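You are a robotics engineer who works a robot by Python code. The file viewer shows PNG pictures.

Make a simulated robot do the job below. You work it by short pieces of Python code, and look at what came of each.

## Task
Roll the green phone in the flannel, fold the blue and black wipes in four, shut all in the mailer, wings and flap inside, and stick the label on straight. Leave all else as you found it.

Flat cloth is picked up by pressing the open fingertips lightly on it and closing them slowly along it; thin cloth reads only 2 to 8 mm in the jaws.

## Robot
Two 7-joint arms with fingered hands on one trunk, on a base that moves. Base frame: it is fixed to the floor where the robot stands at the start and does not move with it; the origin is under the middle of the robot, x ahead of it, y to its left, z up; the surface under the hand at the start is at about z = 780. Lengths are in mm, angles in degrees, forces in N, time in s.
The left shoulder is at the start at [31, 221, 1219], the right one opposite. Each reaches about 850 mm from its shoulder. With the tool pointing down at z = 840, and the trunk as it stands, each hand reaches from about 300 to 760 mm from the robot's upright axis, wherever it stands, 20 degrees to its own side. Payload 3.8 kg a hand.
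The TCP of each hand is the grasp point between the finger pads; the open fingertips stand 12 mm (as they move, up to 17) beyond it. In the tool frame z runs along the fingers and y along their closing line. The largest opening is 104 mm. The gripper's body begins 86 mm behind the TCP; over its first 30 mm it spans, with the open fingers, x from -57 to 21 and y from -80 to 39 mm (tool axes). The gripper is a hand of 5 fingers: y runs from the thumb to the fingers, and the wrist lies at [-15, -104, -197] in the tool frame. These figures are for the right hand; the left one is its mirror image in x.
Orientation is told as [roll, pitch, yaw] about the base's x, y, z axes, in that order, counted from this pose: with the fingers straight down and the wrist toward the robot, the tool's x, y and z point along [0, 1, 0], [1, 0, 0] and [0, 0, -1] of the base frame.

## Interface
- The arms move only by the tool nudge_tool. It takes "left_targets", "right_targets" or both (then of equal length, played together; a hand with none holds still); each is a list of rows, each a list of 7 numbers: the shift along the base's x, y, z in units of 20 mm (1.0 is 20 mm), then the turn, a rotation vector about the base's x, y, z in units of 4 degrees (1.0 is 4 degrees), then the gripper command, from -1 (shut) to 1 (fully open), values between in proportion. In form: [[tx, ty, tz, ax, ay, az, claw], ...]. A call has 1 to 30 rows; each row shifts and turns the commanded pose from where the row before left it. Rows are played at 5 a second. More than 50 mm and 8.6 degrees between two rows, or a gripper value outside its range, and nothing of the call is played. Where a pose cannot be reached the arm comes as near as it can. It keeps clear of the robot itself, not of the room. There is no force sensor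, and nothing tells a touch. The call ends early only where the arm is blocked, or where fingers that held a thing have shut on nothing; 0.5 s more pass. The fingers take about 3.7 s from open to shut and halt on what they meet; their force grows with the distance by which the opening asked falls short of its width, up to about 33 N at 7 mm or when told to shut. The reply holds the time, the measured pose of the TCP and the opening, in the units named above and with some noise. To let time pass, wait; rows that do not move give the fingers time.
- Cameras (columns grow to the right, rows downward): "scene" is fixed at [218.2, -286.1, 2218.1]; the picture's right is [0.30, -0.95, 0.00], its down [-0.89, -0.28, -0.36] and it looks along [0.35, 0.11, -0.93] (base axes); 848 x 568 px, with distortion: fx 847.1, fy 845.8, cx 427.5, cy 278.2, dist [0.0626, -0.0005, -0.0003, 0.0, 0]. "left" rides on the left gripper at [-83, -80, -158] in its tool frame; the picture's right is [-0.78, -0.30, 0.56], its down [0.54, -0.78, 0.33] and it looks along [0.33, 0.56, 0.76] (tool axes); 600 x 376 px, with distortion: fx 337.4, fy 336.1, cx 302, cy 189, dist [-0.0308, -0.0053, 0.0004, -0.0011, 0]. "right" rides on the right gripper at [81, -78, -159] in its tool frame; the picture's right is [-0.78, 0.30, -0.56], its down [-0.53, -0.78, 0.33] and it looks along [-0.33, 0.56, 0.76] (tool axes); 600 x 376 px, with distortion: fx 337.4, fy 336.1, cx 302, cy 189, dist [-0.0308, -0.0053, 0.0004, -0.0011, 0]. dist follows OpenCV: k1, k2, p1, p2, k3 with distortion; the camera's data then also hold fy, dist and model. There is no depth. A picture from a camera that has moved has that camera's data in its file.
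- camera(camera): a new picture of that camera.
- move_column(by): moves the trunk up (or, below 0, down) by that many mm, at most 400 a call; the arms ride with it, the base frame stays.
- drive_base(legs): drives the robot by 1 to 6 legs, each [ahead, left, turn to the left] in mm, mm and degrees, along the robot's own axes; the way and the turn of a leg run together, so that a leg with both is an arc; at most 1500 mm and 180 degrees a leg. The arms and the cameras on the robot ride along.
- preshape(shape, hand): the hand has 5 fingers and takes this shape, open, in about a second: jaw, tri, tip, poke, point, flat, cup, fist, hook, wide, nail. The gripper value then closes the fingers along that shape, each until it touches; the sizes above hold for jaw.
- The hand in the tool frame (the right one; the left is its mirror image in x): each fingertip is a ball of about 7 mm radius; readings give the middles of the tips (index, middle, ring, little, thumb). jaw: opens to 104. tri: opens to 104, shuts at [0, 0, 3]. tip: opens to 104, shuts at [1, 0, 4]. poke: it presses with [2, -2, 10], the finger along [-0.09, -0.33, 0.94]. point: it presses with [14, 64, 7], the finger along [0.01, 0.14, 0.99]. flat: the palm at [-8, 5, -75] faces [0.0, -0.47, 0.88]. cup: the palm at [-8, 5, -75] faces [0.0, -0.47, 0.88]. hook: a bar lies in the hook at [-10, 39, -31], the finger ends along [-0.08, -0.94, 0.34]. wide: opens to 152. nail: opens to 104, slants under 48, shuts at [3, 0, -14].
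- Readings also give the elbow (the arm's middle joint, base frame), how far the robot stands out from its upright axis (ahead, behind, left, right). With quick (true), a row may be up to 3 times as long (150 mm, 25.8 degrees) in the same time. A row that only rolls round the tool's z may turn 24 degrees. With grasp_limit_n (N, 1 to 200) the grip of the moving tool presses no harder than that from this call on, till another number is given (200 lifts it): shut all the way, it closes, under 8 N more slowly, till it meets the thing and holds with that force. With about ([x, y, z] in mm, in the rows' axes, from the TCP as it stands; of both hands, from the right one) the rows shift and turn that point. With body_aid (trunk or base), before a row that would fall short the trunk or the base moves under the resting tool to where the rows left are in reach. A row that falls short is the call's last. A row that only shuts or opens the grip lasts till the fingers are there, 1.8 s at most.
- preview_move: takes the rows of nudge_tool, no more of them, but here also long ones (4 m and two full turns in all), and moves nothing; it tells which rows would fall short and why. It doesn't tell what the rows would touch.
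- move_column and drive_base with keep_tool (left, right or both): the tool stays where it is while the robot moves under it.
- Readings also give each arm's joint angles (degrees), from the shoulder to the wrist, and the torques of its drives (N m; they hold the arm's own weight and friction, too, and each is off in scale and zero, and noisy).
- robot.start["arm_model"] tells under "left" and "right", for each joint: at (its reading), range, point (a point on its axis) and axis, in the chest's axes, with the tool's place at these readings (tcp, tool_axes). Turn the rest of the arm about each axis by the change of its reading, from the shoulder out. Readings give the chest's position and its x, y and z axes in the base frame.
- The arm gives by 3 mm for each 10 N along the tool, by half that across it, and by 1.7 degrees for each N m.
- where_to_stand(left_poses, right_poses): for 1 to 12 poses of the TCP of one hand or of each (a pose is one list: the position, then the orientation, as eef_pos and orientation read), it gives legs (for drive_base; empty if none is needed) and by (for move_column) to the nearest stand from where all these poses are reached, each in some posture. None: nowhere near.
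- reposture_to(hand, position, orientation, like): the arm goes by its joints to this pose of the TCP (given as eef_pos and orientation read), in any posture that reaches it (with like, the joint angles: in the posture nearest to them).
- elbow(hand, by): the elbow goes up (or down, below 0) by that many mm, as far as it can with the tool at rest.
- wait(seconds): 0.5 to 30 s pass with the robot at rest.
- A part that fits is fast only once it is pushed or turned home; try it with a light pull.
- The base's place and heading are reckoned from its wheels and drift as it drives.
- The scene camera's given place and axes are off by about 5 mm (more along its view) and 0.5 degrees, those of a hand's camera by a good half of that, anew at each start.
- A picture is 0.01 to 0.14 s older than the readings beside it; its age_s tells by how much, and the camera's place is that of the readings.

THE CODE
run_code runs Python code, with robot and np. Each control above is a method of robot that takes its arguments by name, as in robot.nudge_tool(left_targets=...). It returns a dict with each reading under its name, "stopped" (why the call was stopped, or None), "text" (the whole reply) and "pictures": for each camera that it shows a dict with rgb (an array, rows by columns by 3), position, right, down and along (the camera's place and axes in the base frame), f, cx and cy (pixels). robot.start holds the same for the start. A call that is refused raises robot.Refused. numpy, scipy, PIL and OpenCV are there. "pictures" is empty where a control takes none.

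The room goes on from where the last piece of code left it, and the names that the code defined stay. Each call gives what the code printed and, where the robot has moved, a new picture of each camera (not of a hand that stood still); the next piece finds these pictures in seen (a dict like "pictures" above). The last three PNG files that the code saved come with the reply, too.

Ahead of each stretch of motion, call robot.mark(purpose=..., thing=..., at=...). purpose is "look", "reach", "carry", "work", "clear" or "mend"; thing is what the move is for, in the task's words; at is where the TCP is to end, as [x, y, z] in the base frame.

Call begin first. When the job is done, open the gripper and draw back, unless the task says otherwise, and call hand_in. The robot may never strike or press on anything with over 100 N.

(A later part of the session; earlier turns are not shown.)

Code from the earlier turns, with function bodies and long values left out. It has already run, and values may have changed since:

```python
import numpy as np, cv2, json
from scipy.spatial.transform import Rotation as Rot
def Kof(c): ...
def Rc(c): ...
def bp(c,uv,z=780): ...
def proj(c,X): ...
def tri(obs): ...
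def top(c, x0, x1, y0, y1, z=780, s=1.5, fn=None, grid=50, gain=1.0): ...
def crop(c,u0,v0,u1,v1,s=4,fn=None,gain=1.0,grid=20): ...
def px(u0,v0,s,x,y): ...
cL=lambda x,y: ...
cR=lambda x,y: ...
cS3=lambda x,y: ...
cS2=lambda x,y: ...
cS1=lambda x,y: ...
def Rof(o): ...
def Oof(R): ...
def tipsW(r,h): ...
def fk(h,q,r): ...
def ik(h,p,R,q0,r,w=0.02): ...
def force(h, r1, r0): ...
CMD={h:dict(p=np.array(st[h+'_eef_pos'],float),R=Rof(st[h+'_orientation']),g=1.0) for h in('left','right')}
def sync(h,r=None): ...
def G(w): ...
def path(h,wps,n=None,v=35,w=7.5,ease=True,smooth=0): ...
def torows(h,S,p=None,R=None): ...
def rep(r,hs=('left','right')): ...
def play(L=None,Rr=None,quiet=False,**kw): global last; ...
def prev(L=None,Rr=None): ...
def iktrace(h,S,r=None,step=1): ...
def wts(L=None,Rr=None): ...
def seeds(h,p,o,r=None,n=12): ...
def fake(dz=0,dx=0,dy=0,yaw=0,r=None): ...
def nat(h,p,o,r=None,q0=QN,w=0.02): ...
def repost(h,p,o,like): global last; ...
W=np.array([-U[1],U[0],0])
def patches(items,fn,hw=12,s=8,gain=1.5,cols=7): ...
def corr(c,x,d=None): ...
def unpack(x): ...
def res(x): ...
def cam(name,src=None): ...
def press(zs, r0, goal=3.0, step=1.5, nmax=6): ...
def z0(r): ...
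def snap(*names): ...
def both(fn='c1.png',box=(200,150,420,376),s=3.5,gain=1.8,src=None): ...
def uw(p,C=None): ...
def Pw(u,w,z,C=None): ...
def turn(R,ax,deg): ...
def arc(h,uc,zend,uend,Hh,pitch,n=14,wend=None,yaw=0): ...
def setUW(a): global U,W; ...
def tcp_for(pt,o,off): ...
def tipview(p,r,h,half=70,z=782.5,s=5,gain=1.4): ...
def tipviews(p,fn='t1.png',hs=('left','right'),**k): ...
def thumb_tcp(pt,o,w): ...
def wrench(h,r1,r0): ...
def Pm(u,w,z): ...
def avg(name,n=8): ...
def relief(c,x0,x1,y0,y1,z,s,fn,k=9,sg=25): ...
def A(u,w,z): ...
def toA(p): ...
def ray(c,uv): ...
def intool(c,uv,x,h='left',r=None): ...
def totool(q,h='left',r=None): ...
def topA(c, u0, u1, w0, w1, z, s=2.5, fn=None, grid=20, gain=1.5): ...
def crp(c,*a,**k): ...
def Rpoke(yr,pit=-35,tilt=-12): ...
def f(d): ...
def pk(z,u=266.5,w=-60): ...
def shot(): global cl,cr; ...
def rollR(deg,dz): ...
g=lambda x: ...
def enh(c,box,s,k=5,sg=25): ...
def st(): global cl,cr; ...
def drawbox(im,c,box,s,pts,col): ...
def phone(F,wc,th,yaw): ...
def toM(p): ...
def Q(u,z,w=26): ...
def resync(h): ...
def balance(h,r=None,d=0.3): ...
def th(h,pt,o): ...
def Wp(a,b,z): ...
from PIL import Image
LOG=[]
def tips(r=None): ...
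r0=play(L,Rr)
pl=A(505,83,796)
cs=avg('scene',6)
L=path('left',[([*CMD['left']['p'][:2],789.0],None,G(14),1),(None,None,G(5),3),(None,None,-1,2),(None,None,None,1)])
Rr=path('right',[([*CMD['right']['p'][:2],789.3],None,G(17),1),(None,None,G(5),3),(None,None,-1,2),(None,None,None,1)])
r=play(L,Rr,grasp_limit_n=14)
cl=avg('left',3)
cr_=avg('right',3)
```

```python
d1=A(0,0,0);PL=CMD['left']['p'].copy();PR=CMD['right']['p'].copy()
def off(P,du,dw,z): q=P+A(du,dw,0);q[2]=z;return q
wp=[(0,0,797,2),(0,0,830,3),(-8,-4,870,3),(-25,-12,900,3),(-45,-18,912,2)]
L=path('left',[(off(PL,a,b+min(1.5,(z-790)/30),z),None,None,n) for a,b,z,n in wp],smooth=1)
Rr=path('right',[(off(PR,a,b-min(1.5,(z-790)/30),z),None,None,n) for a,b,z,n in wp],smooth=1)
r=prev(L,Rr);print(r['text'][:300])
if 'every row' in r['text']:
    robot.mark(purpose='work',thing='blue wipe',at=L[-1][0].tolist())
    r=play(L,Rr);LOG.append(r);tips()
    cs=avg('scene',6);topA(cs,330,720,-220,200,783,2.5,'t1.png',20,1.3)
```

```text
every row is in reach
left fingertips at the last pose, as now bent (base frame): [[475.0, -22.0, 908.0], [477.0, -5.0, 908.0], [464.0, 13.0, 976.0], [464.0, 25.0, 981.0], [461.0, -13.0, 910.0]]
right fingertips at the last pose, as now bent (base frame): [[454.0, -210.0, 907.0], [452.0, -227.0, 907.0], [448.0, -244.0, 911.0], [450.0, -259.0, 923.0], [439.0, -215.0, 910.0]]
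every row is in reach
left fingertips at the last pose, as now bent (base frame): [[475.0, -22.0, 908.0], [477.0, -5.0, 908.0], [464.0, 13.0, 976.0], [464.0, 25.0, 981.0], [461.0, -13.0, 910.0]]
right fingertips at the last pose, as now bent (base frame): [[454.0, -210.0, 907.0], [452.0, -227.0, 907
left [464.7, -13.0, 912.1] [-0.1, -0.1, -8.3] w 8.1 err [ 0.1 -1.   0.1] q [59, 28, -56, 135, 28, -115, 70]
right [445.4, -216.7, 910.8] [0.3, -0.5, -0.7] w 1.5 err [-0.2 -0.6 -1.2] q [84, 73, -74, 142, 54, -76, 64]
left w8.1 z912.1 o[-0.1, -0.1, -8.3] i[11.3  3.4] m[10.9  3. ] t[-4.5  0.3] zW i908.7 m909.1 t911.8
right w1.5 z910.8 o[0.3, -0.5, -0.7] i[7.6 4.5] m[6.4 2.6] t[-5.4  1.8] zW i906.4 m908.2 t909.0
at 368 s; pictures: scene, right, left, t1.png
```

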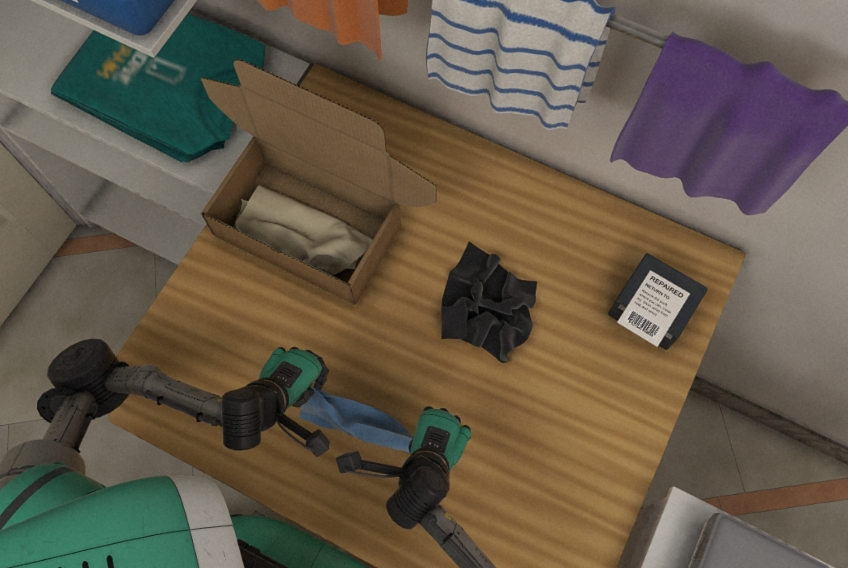

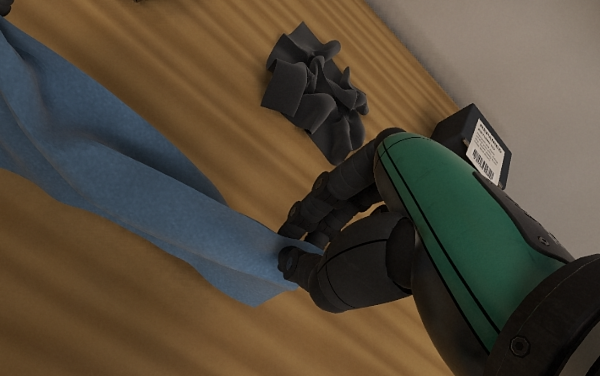

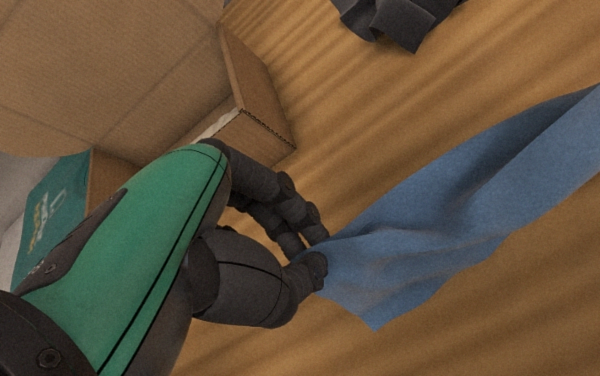

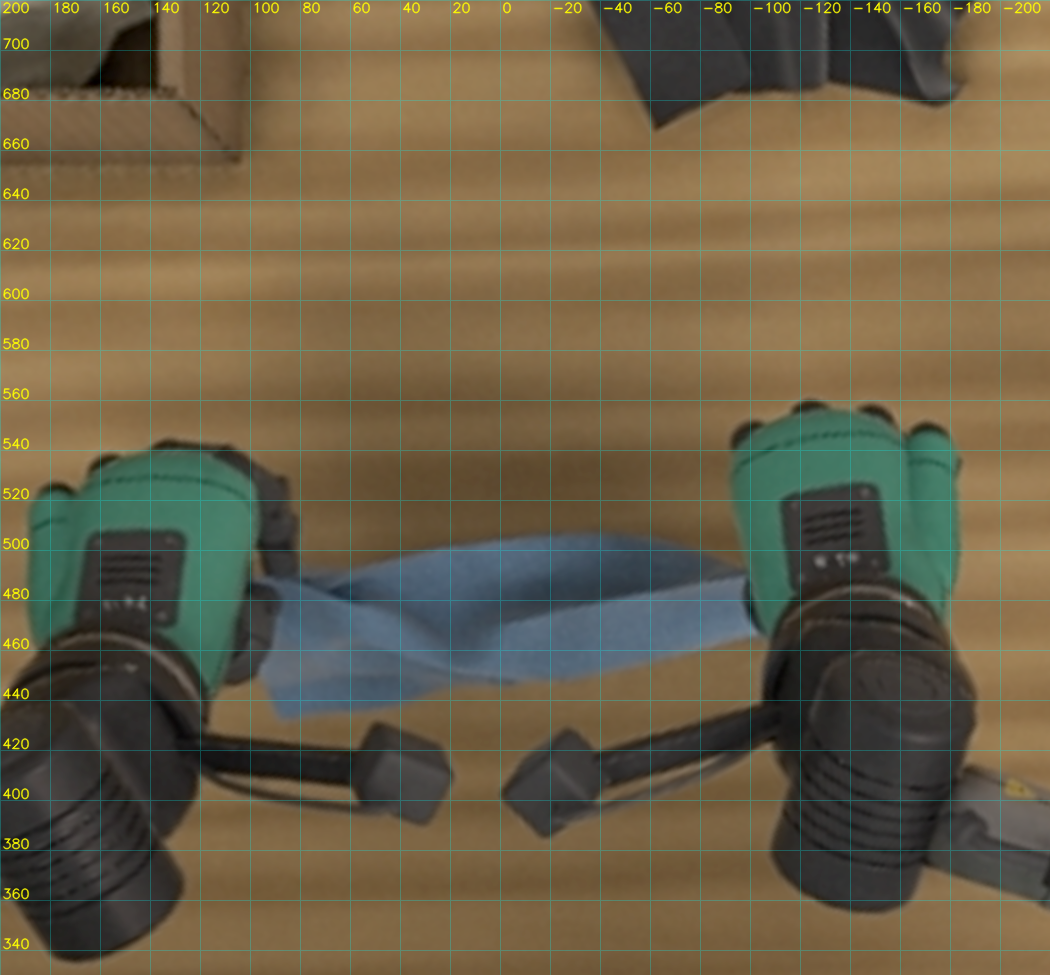

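```python
PL=CMD['left']['p'].copy();PR=CMD['right']['p'].copy()
wp=[(4,880,0,2),(28,868,3,2),(58,852,8,2),(88,830,13,2),(113,810,18,2),(128,800,20,2)]
def orp(h,p): return turn(Rof([0,0,-8.4 if h=='left' else -0.4]),W,p) if False else Rot.from_rotvec(np.radians(p)*W).as_matrix()@Rof([0,0,-8.4 if h=='left' else -0.4])
L=path('left',[(off(PL,a,0,z),orp('left',p),None,n) for a,z,p,n in wp],smooth=1)
Rr=path('right',[(off(PR,a,0,z),orp('right',p),None,n) for a,z,p,n in wp],smooth=1)
r=prev(L,Rr)
print(toA(L[-1][0]),toA(Rr[-1][0]))
if 'every row' in r['text']:
    robot.mark(purpose='work',thing='blue wipe',at=L[-1][0].tolist())
    r=play(L,Rr);LOG.append(r);tips()
    cs=avg('scene',6);topA(cs,330,720,-220,200,783,2.5,'t1.png',20,1.3)
```

```text
every row is in reach
left fingertips at the last pose, as now bent (base frame): [[599.0, -43.0, 793.0], [602.0, -26.0, 793.0], [612.0, -12.0, 862.0], [615.0, 0.0, 868.0], [587.0, -34.0, 800.0]]
right fingertips at the last pose, as now bent (base frame): [[578.0, -232.0, 793.0], [576.0, -248.0, 794.0], [572.0, -266.0, 797.0], [578.0, -281.0, 807.0], [565.0, -238.0, 799.0]]
[588.   66.5 800. ] [ 603.6 -138.   800. ]
left [591.1, -33.5, 799.0] [0.4, 20.0, -8.3] w 8.1 err [ 0.3  0.  -1. ] q [62, 19, -55, 89, 38, -96, 51]
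right [572.1, -237.9, 799.0] [3.2, 19.7, 0.2] w 1.2 err [ 0.4 -0.2 -1. ] q [81, 46, -79, 93, 68, -72, 40]
left w8.1 z799.0 o[0.4, 20.0, -8.3] i[11.3  3.4] m[10.9  3. ] t[-4.5  0.3] zW i791.9 m792.5 t800.2
right w1.2 z799.0 o[3.2, 19.7, 0.2] i[7.6 4.5] m[5.4 3.8] t[-5.4  1.8] zW i792.5 m793.1 t799.1
at 371 s; pictures: scene, right, left, t1.png
```

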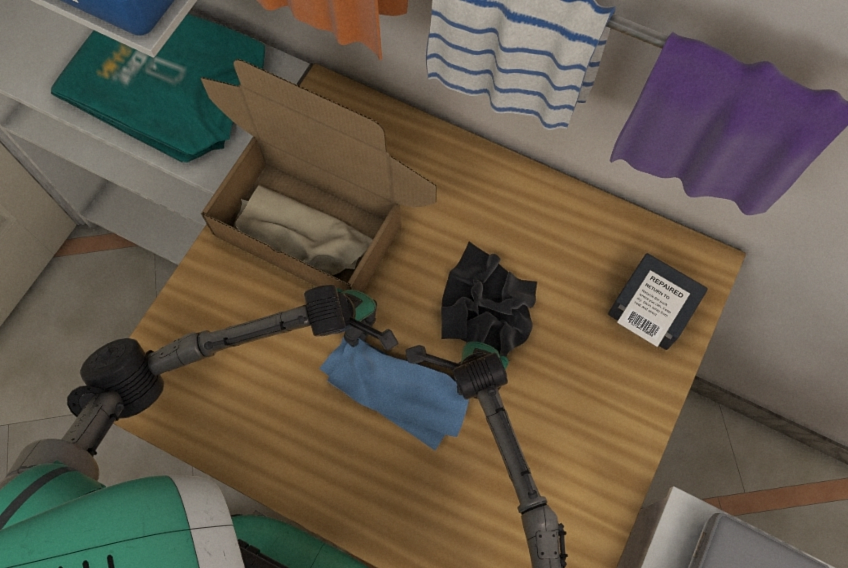

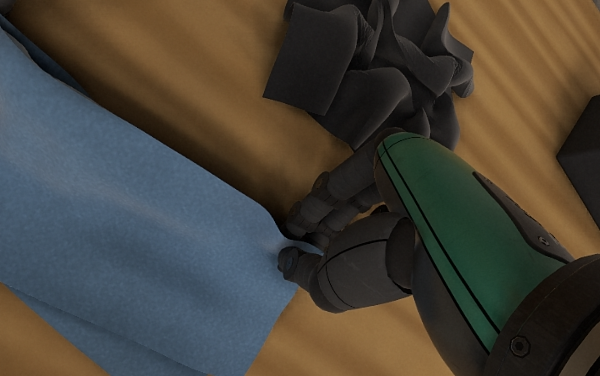

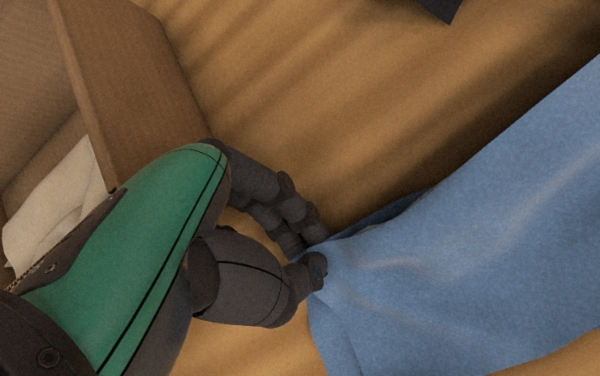

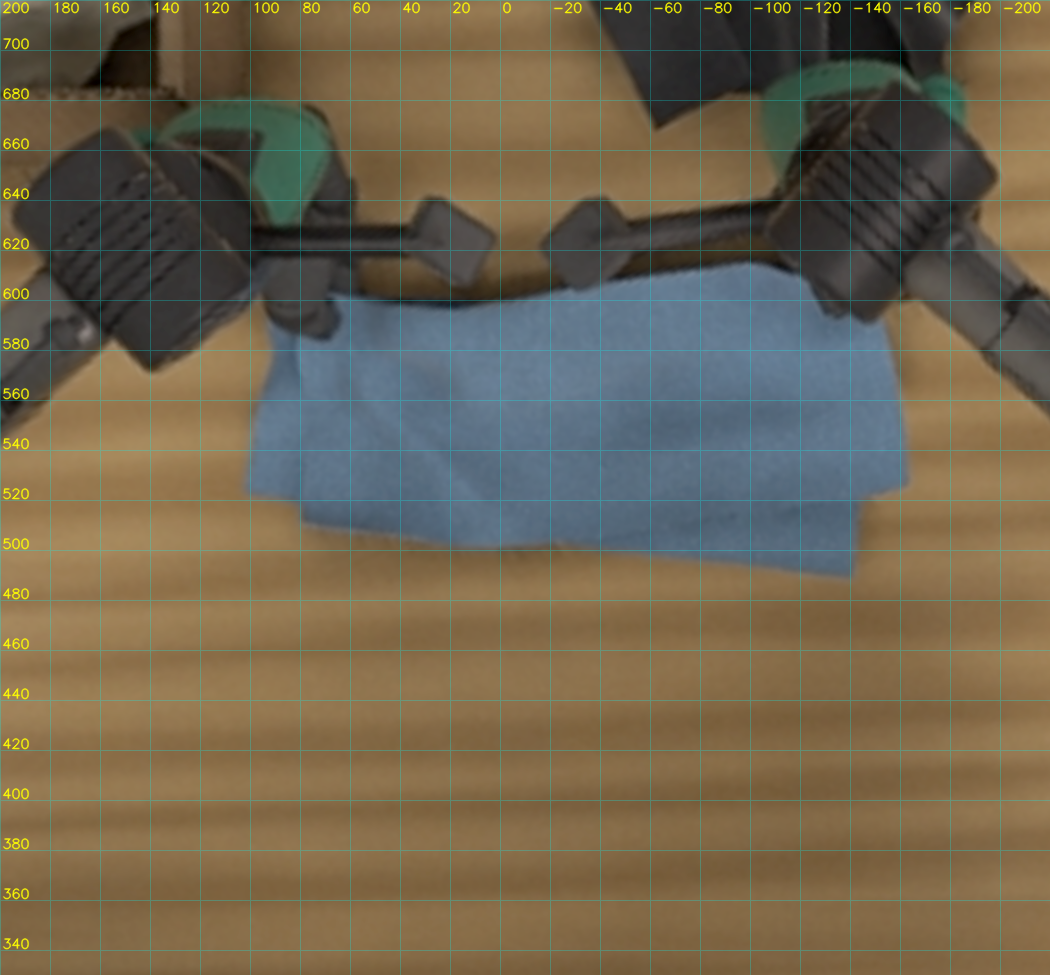

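```python
PL=CMD['left']['p'].copy();PR=CMD['right']['p'].copy()
L=path('left',[(off(PL,-1,-1,802),orp('left',17),G(22),3),(off(PL,-2,-2,806),orp('left',14),G(34),3),(off(PL,-6,-2,835),orp('left',8),G(40),3),(off(PL,-25,20,870),orp('left',0),G(40),3)])
Rr=path('right',[(off(PR,0,0,802),orp('right',18),G(22),3),(off(PR,2,0,806),orp('right',16),G(34),3),(off(PR,4,-3,835),orp('right',10),G(40),3),(off(PR,-25,-35,865),orp('right',0),G(40),3)])
robot.mark(purpose='clear',thing='blue wipe',at=L[-1][0].tolist())
r=play(L,Rr);LOG.append(r)
cs=avg('scene',8);topA(cs,420,720,-220,160,783,2.8,'t1.png',20,1.5)
```

```text
left [569.7, -9.2, 869.8] [-0.1, 0.0, -8.2] w 39.7 err [ 0.2  0.4 -0.2] q [59, 30, -54, 116, 27, -98, 60]
right [540.5, -268.1, 864.6] [-0.1, -0.3, -0.3] w 40.2 err [-0.7 -0.1 -0.4] q [82, 66, -78, 120, 53, -64, 51]
at 374 s; pictures: scene, right, left, t1.png
```

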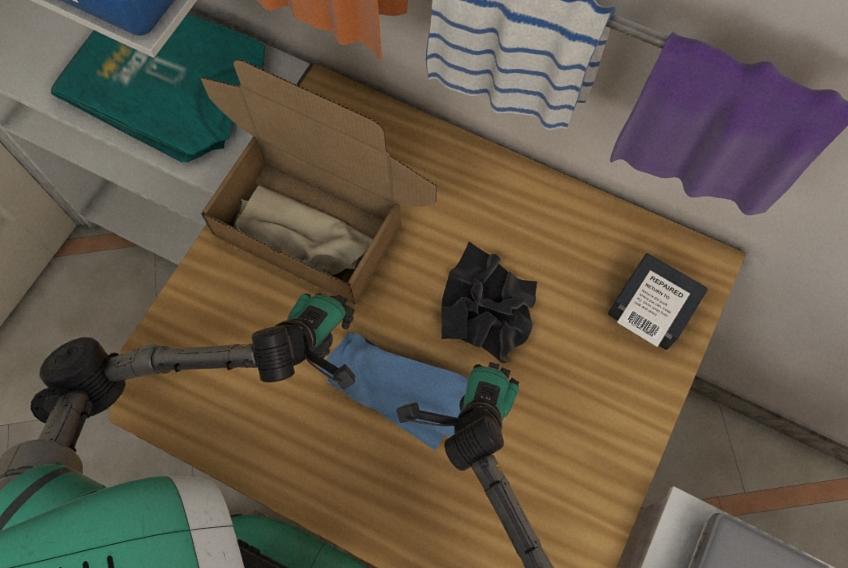

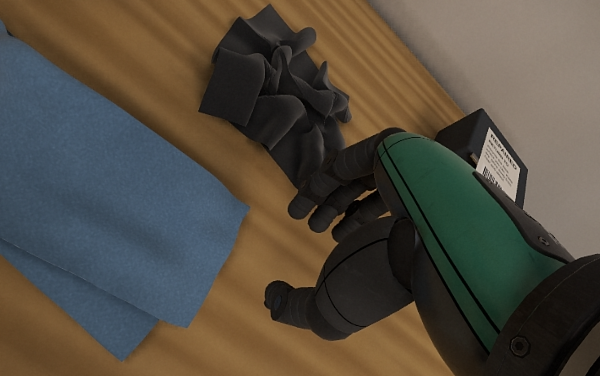

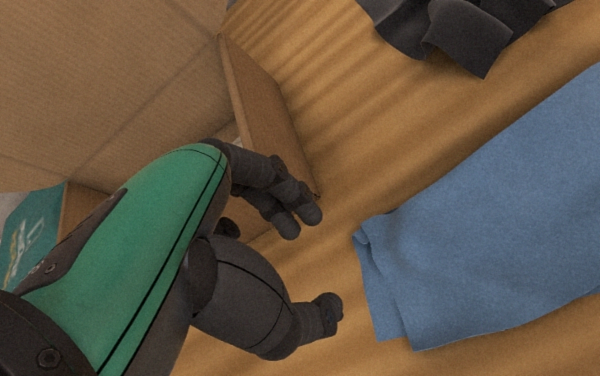

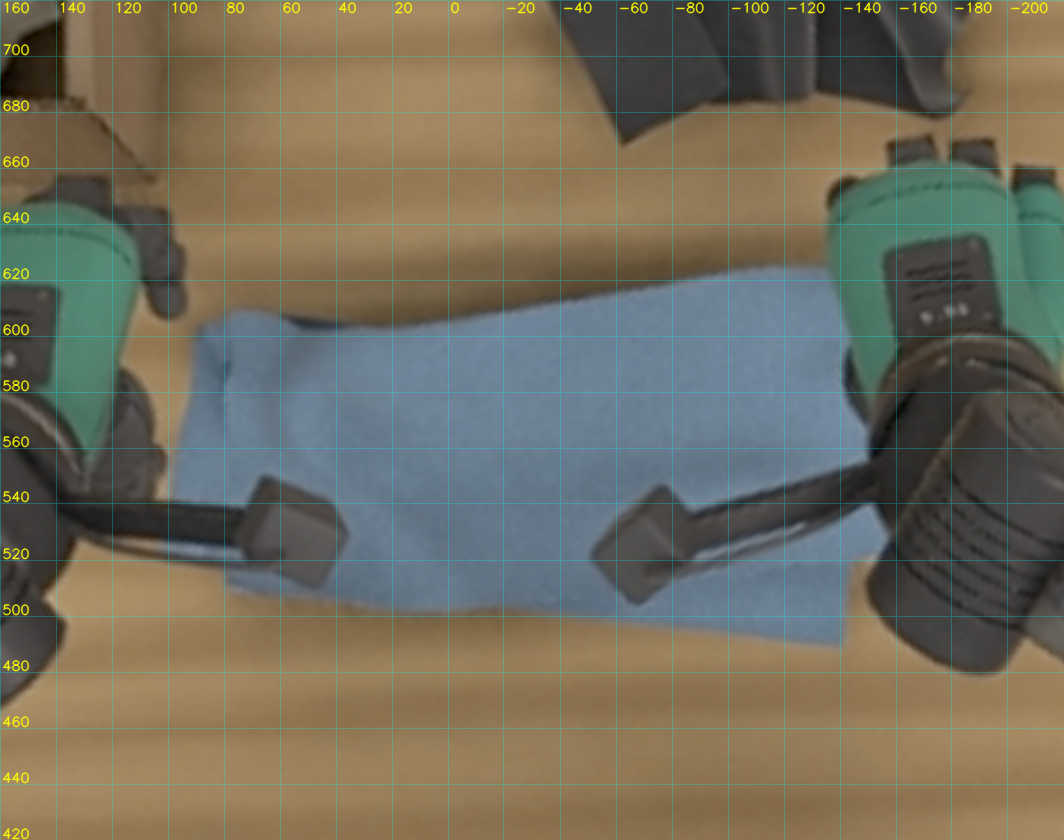

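```python
cl=avg('left',6);cr_=avg('right',6)
crp(cl,330,180,490,370,5,'a.png',1.5);crp(cr_,0,130,280,376,3.5,'b.png',1.6)
topA(cl,470,650,-60,130,783,5,'t2.png',20,1.5)
for n,c,uv in[('L bottom corner',cl,(378,341)),('L top corner',cl,(414,351)),('R bottom',cr_,(122,361)),('R top',cr_,(188,328)),('R fold',cr_,(248,208))]:
    print(n,toA(bp(c,uv,783)))
```

```text
L bottom corner [521.5  99.4 783. ]
L top corner [507.5  77.7 783. ]
R bottom [ 489.8 -142.9  783. ]
R top [ 525.2 -165.2  783. ]
R fold [ 625.6 -150.4  783. ]
at 374 s; pictures: a.png, b.png, t2.png
```

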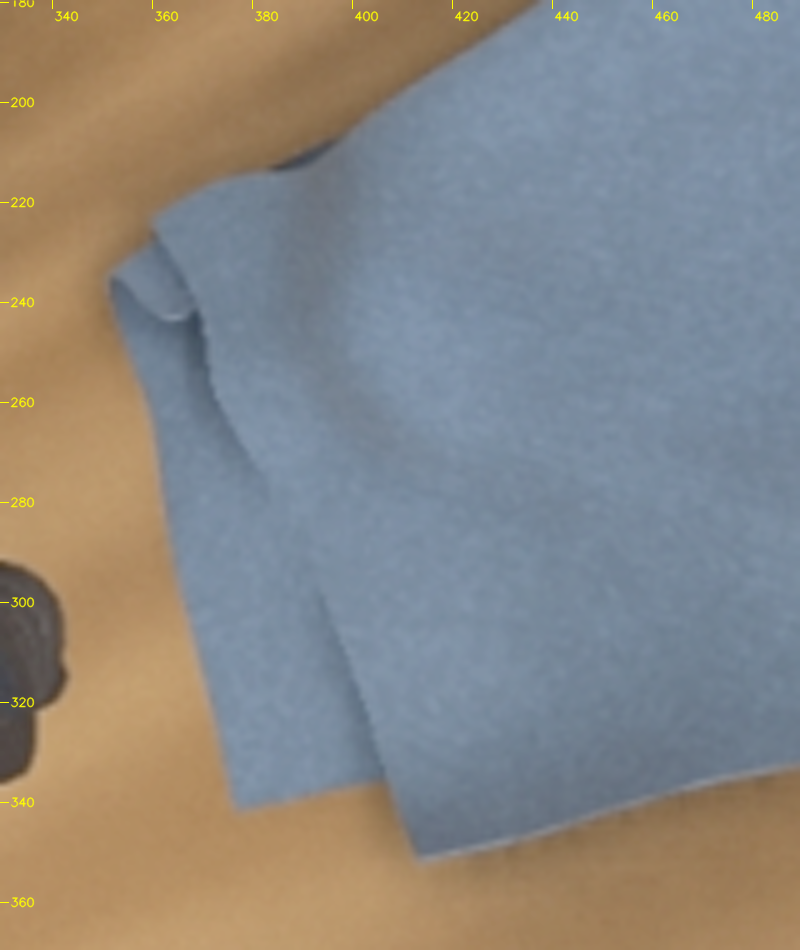

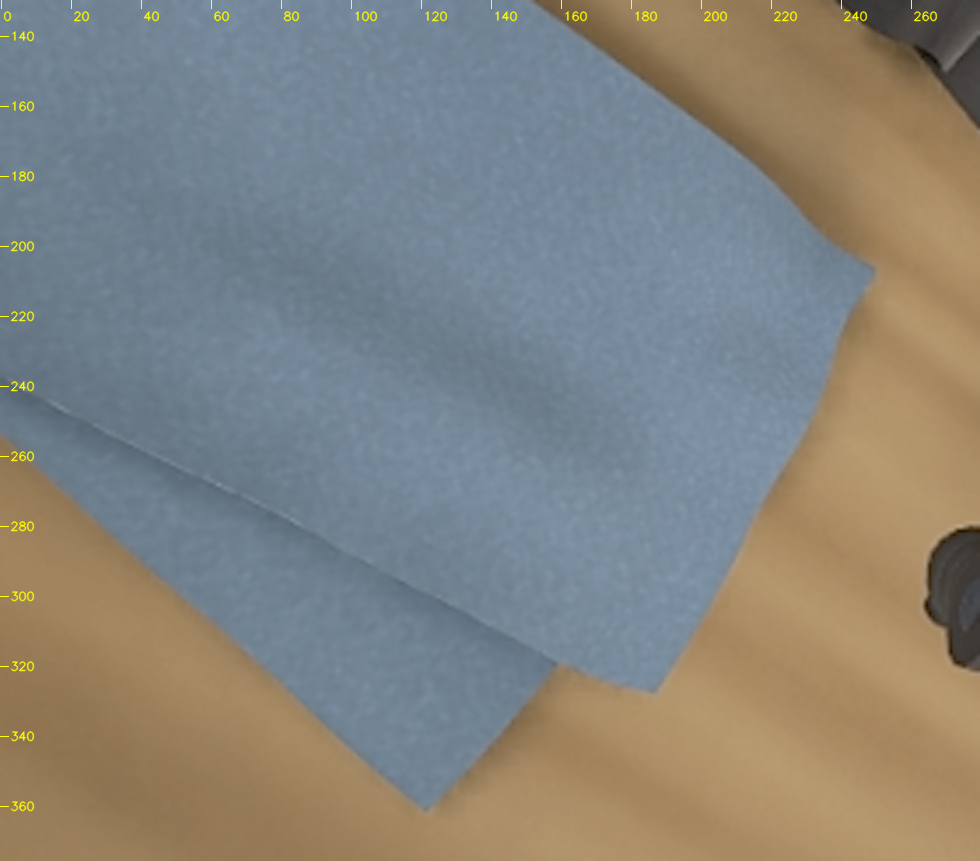

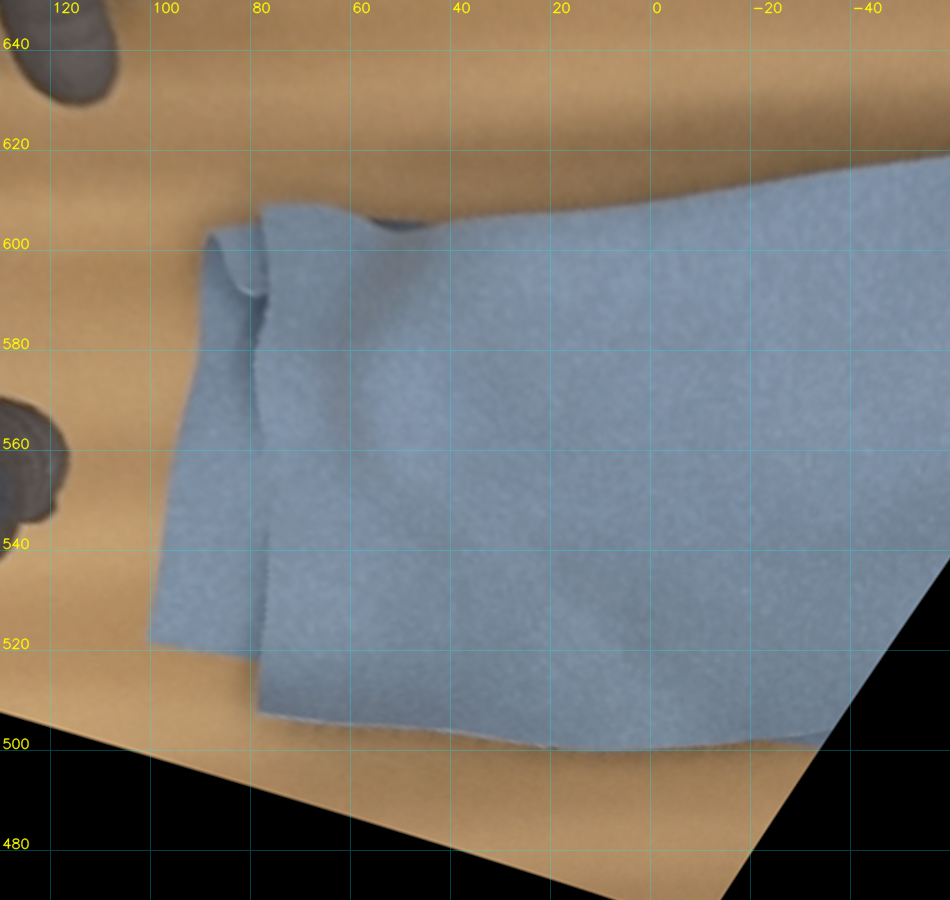

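```python
oL=orp('left',-20);oR=orp('right',-20)
pL=th('left',A(530,90.5,800),oL);pR=th('right',A(533,-157,800),oR)
L=path('left',[(pL+[0,0,22],oL,None,4),(pL,None,None,2)],smooth=1);Rr=path('right',[(pR+[0,0,22],oR,None,4),(pR,None,None,2)],smooth=1)
r=prev(L,Rr)
if 'every row' in r['text']:
    robot.mark(purpose='reach',thing='blue wipe',at=pR.tolist())
    r0=play(L,Rr);r0['left_z0']=pL[2];r0['right_z0']=pR[2]
    print(pL,pR)
    for h in('left','right'): print(toA(tipsW(r0,h)[4]))
    cl=avg('left',3);cr_=avg('right',3)
    import cv2
    def markpt(c,pts,box,s,fn,gain=1.5):
        u0,v0,u1,v1=box
        im=np.clip(c['rgb'][v0:v1,u0:u1]*gain,0,255).astype(np.uint8);im=cv2.resize(im,None,fx=s,fy=s,interpolation=cv2.INTER_CUBIC)
        for p in pts:
            q=(proj(c,np.array(p,float))-[u0-.5,v0-.5])*s;cv2.drawMarker(im,(int(q[0]),int(q[1])),(255,0,0),cv2.MARKER_CROSS,14,1)
        Image.fromarray(im).save(fn)
    tl=tipsW(r0,'left')[4];tr_=tipsW(r0,'right')[4]
    markpt(cl,[tl,[*tl[:2],783]],(240,170,440,376),4,'a.png');markpt(cr_,[tr_,[*tr_[:2],783]],(160,170,360,376),4,'b.png')
```

```text
every row is in reach
left fingertips at the last pose, as now bent (base frame): [[588.0, -17.0, 818.0], [590.0, 1.0, 818.0], [541.0, 25.0, 862.0], [540.0, 37.0, 868.0], [538.0, 0.0, 800.0]]
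right fingertips at the last pose, as now bent (base frame): [[551.0, -239.0, 816.0], [551.0, -256.0, 817.0], [549.0, -273.0, 822.0], [547.0, -287.0, 835.0], [499.0, -245.0, 799.0]]
left [562.5, -4.1, 811.8] [-0.3, -20.1, -8.6] w 39.8 err [ 0.3 -0.4 -0.8] q [48, 39, -66, 124, -4, -82, 72]
right [524.2, -244.7, 810.3] [-3.3, -19.8, 0.2] w 40.2 err [ 0.1  0.  -1.6] q [66, 69, -83, 130, 6, -56, 77]
[562.17379216  -3.74769636 812.63305711] [ 524.08456603 -244.71964173  811.90870836]
[530.4  90.3 799.1]
[ 533.1 -157.   798.4]
at 375 s; pictures: scene, right, left, a.png, b.png
```

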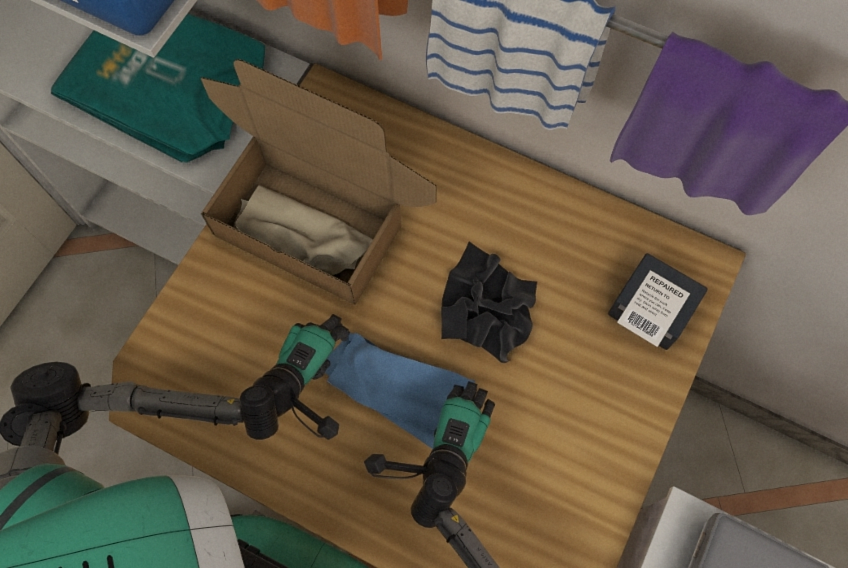

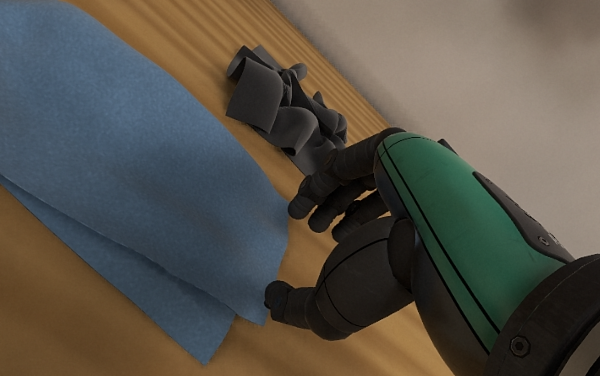

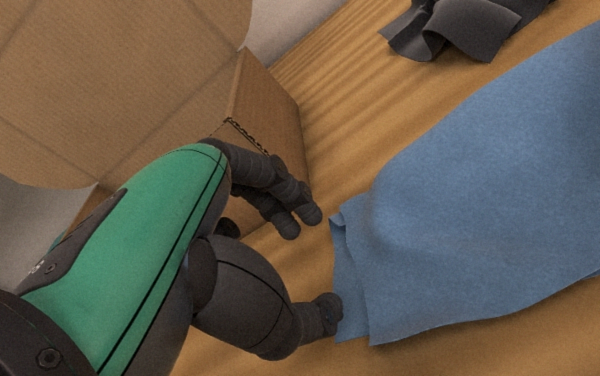

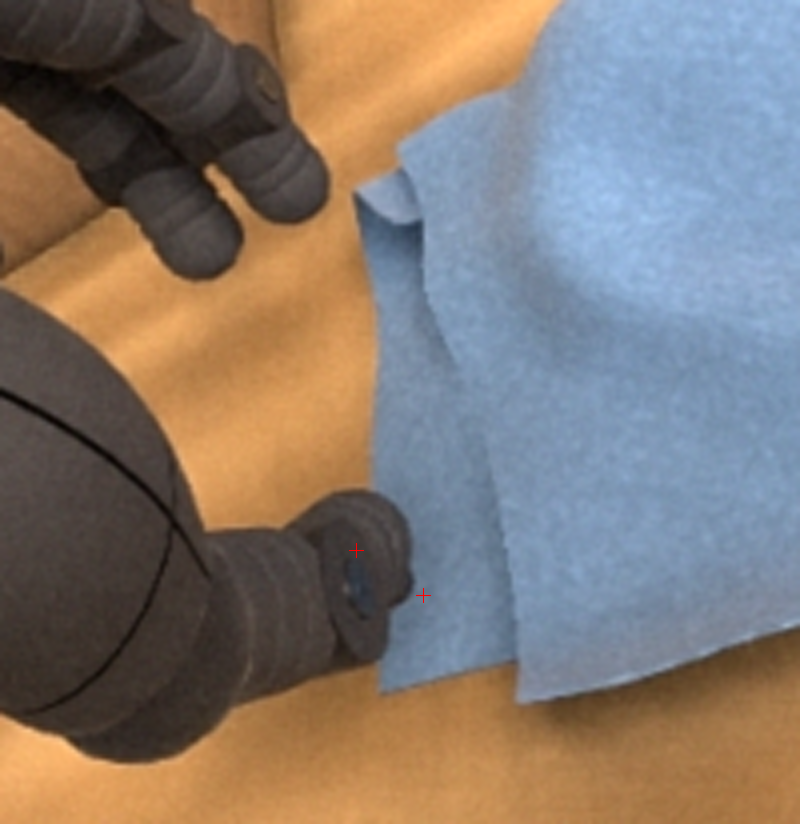

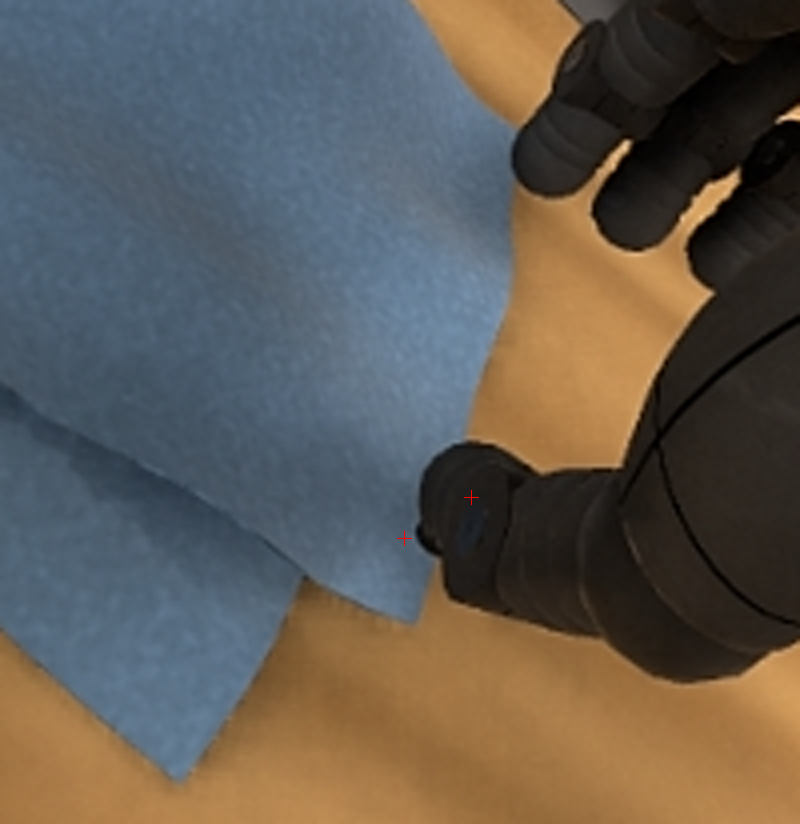

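```python
robot.mark(purpose='work',thing='blue wipe',at=(pR+A(-22,8,-11)).tolist())
r=press({'left':pL[2]-8.5,'right':pR[2]-8.5},r0,goal=2.0,step=1.3,nmax=4)
tips()
PL=CMD['left']['p'].copy();PR=CMD['right']['p'].copy()
r=play(path('left',[(PL+A(-14,0,0),None,None,4)]),path('right',[(PR+A(-22,5,0),None,None,4)]))
for h in('left','right'):print(h,force(h,r,r0).round(1))
cs=avg('scene',8);topA(cs,420,720,-220,160,783,2.8,'t1.png',20,1.5)
```

```text
left 804.1330571137895 e 0.2 F [ 2.3 -1.5 -1.1]
right 803.408708360756 e 0.6 F [ 0.7  1.  -0.6]
left 802.8330571137896 e 0.2 F [0.6 0.2 0.2]
right 802.108708360756 e 0.8 F [ 2.1  1.4 -1.1]
left 801.5330571137896 e 0.9 F [-0.   0.   0.2]
right 800.8087083607561 e 1.8 F [0.6 0.4 1.7]
left 800.2330571137896 e 2.5 F [ 1.3 -1.4  2.2]
left w38.3 z801.9 o[-0.4, -20.0, -8.6] i[27.2  3.9] m[27.1  4.1] t[-26.5   2.5] zW i807.6 m807.3 t790.5
right w39.3 z801.5 o[-3.4, -19.7, 0.3] i[27.2  3.8] m[26.8  4.1] t[-26.5   3.1] zW i806.8 m807.3 t789.6
left [549.5, -1.3, 801.8] [-0.4, -20.1, -8.5] w 40.2 err [1.1 0.1 1.6] q [47, 40, -68, 125, -6, -82, 74]
right [504.3, -236.1, 801.5] [-3.4, -19.8, 0.3] w 39.6 err [ 1.1 -0.   0.7] q [65, 70, -86, 133, 2, -58, 80]
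left [ 3.4 -1.5  3.5]
right [4.6 1.7 1.4]
at 379 s; pictures: scene, right, left, t1.png
```

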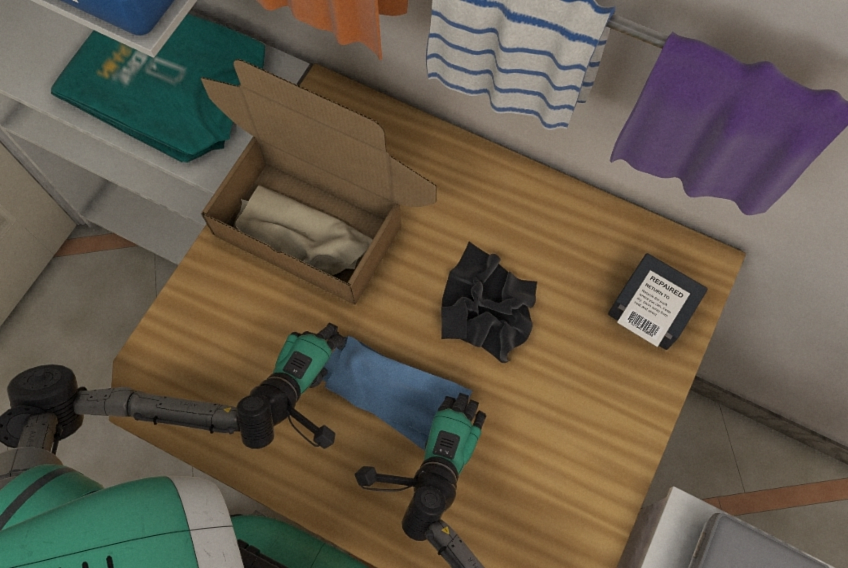

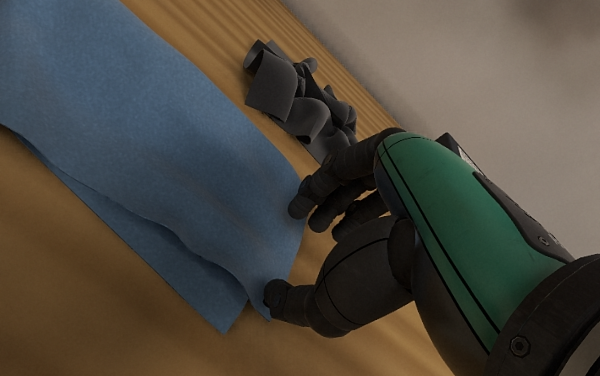

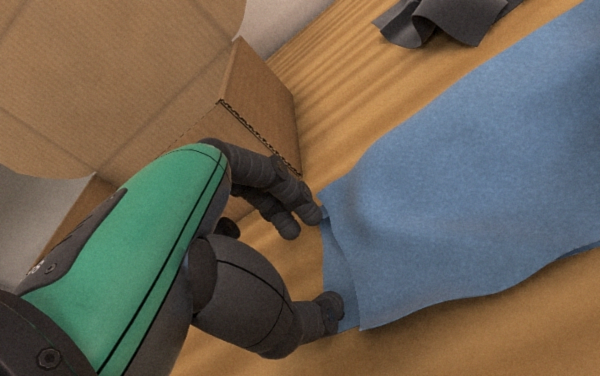

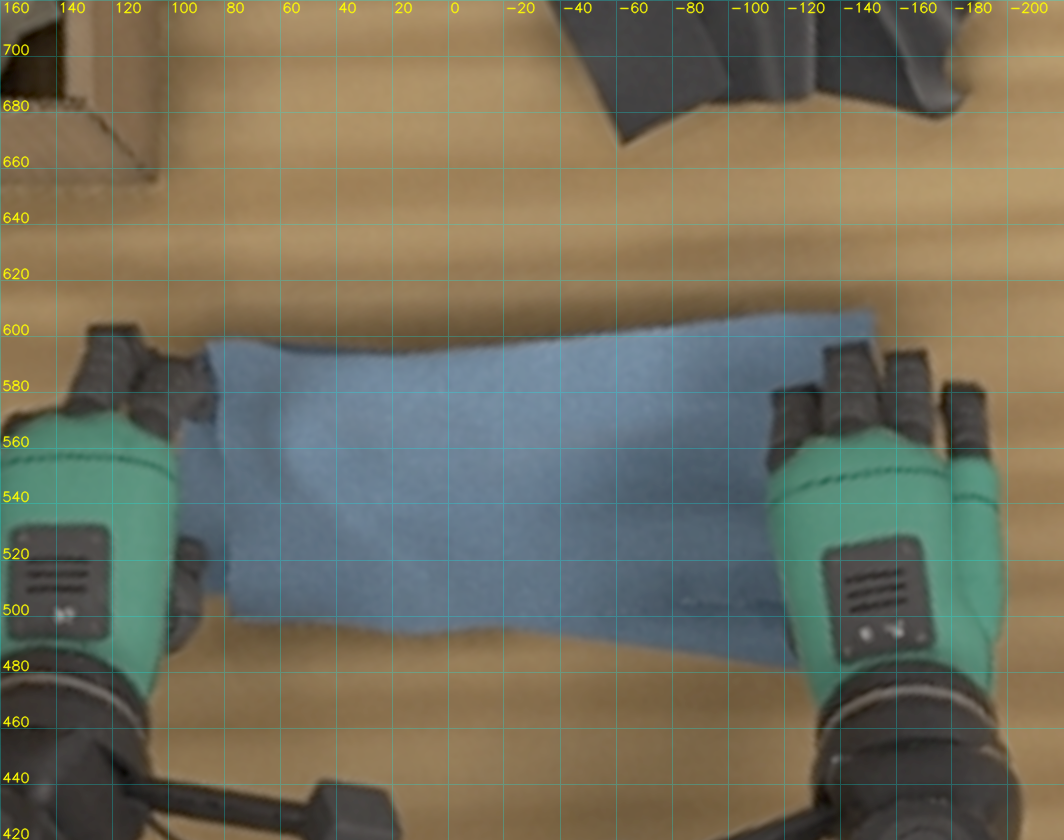

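```python
cl=avg('left',4);cr_=avg('right',4)
crp(cl,280,170,440,360,4,'a.png',1.5);crp(cr_,100,170,320,360,4,'b.png',2.2)
for n,c,uv in[('L top corner',cl,(360,330)),('R bottom',cr_,(224,334)),('R top',cr_,(270,321))]:
    print(n,toA(bp(c,uv,783)))
```

```text
L top corner [501.7  78.4 783. ]
R bottom [ 478.8 -135.6  783. ]
R top [ 499.8 -156.4  783. ]
at 379 s; pictures: a.png, b.png
```

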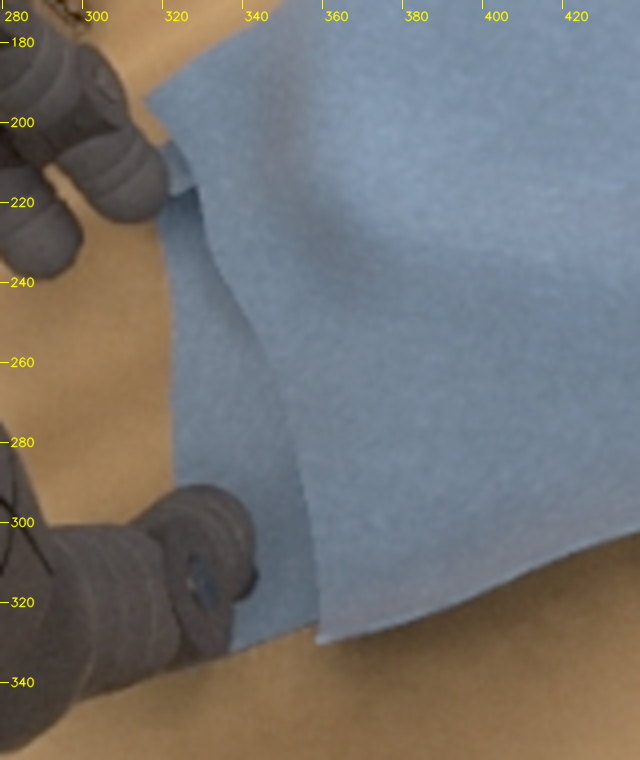

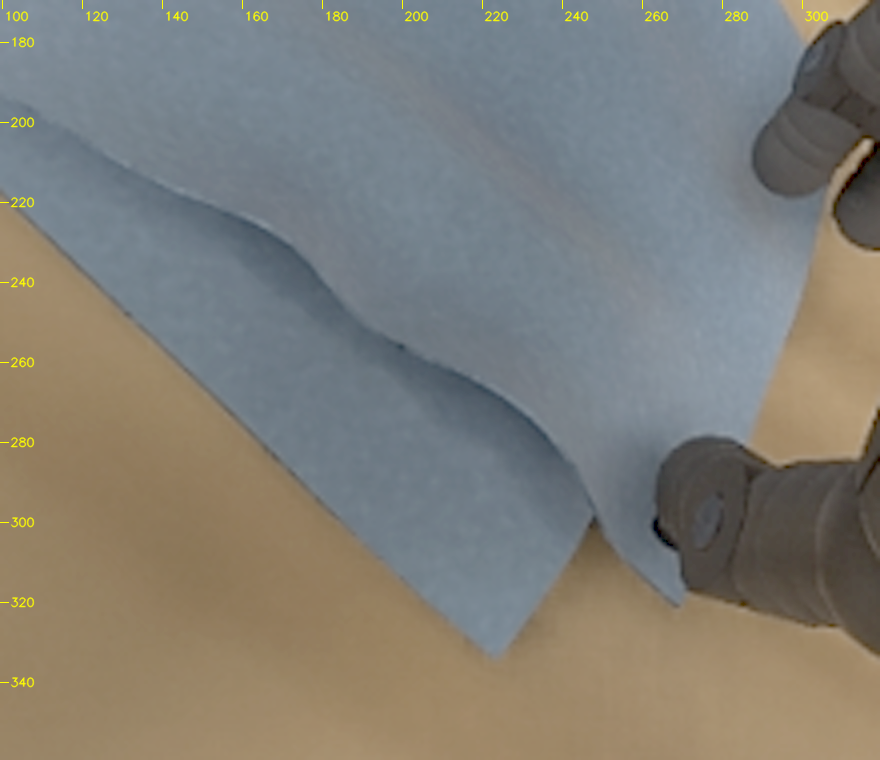

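```python
pL=th('left',A(511,67,799),oL);pR=th('right',A(484,-127,799),oR)
L=path('left',[(CMD['left']['p']+[0,0,14],None,None,1),(pL+[0,0,6],None,None,2),(pL,None,None,1)]);Rr=path('right',[(CMD['right']['p']+[0,0,14],None,None,1),(pR+[0,0,6],None,None,2),(pR,None,None,1)])
robot.mark(purpose='reach',thing='blue wipe',at=(pL-[0,0,10]).tolist())
r0=play(L,Rr);r0['left_z0']=pL[2];r0['right_z0']=pR[2]
r=press({'left':802.5,'right':800.5},r0,goal=2.0,step=1.2,nmax=3)
tips()
robot.mark(purpose='work',thing='blue wipe',at=(CMD['left']['p']+A(4,20,0)).tolist())
r=play(path('left',[(CMD['left']['p']+A(4,20,0),None,None,5)]))
for h in('left','right'):print(h,force(h,r,r0).round(1))
cs=avg('scene',8);topA(cs,420,720,-220,160,783,2.8,'t1.png',20,1.5)
cl=avg('left',4);cr_=avg('right',4)
crp(cl,280,170,440,360,4,'a.png',1.5);crp(cr_,130,170,350,360,4,'b.png',2.2)
```

```text
left [540.2, -24.5, 811.2] [-0.3, -20.0, -8.5] w 40.3 err [ 0.6 -0.5 -0.3] q [48, 35, -68, 125, -7, -86, 73]
right [480.4, -206.0, 809.8] [-3.3, -19.8, 0.2] w 40.3 err [ 0.8  0.7 -1.1] q [64, 68, -86, 139, 0, -66, 81]
left 802.5 e 0.2 F [ 0.7 -0.5  1.2]
right 800.5 e 1.8 F [3.  1.2 0. ]
left 801.3 e 1.0 F [-2.2  0.9  3.9]
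left w40.1 z802.0 o[-0.4, -20.0, -8.5] i[27.2  3.9] m[27.1  4.1] t[-26.8   2.3] zW i807.7 m807.4 t790.7
right w40.7 z801.0 o[-3.3, -19.7, 0.3] i[27.2  3.8] m[26.8  4.1] t[-27.6   2.9] zW i806.3 m806.8 t789.0
left [547.7, -5.8, 802.6] [-0.5, -20.0, -8.5] w 40.1 err [ 0.8 -0.8  1.3] q [47, 39, -68, 125, -6, -82, 74]
left [ 0.6 -2.7  3.6]
right [1.8 0.2 1.9]
at 384 s; pictures: scene, right, left, t1.png, a.png, b.png
```

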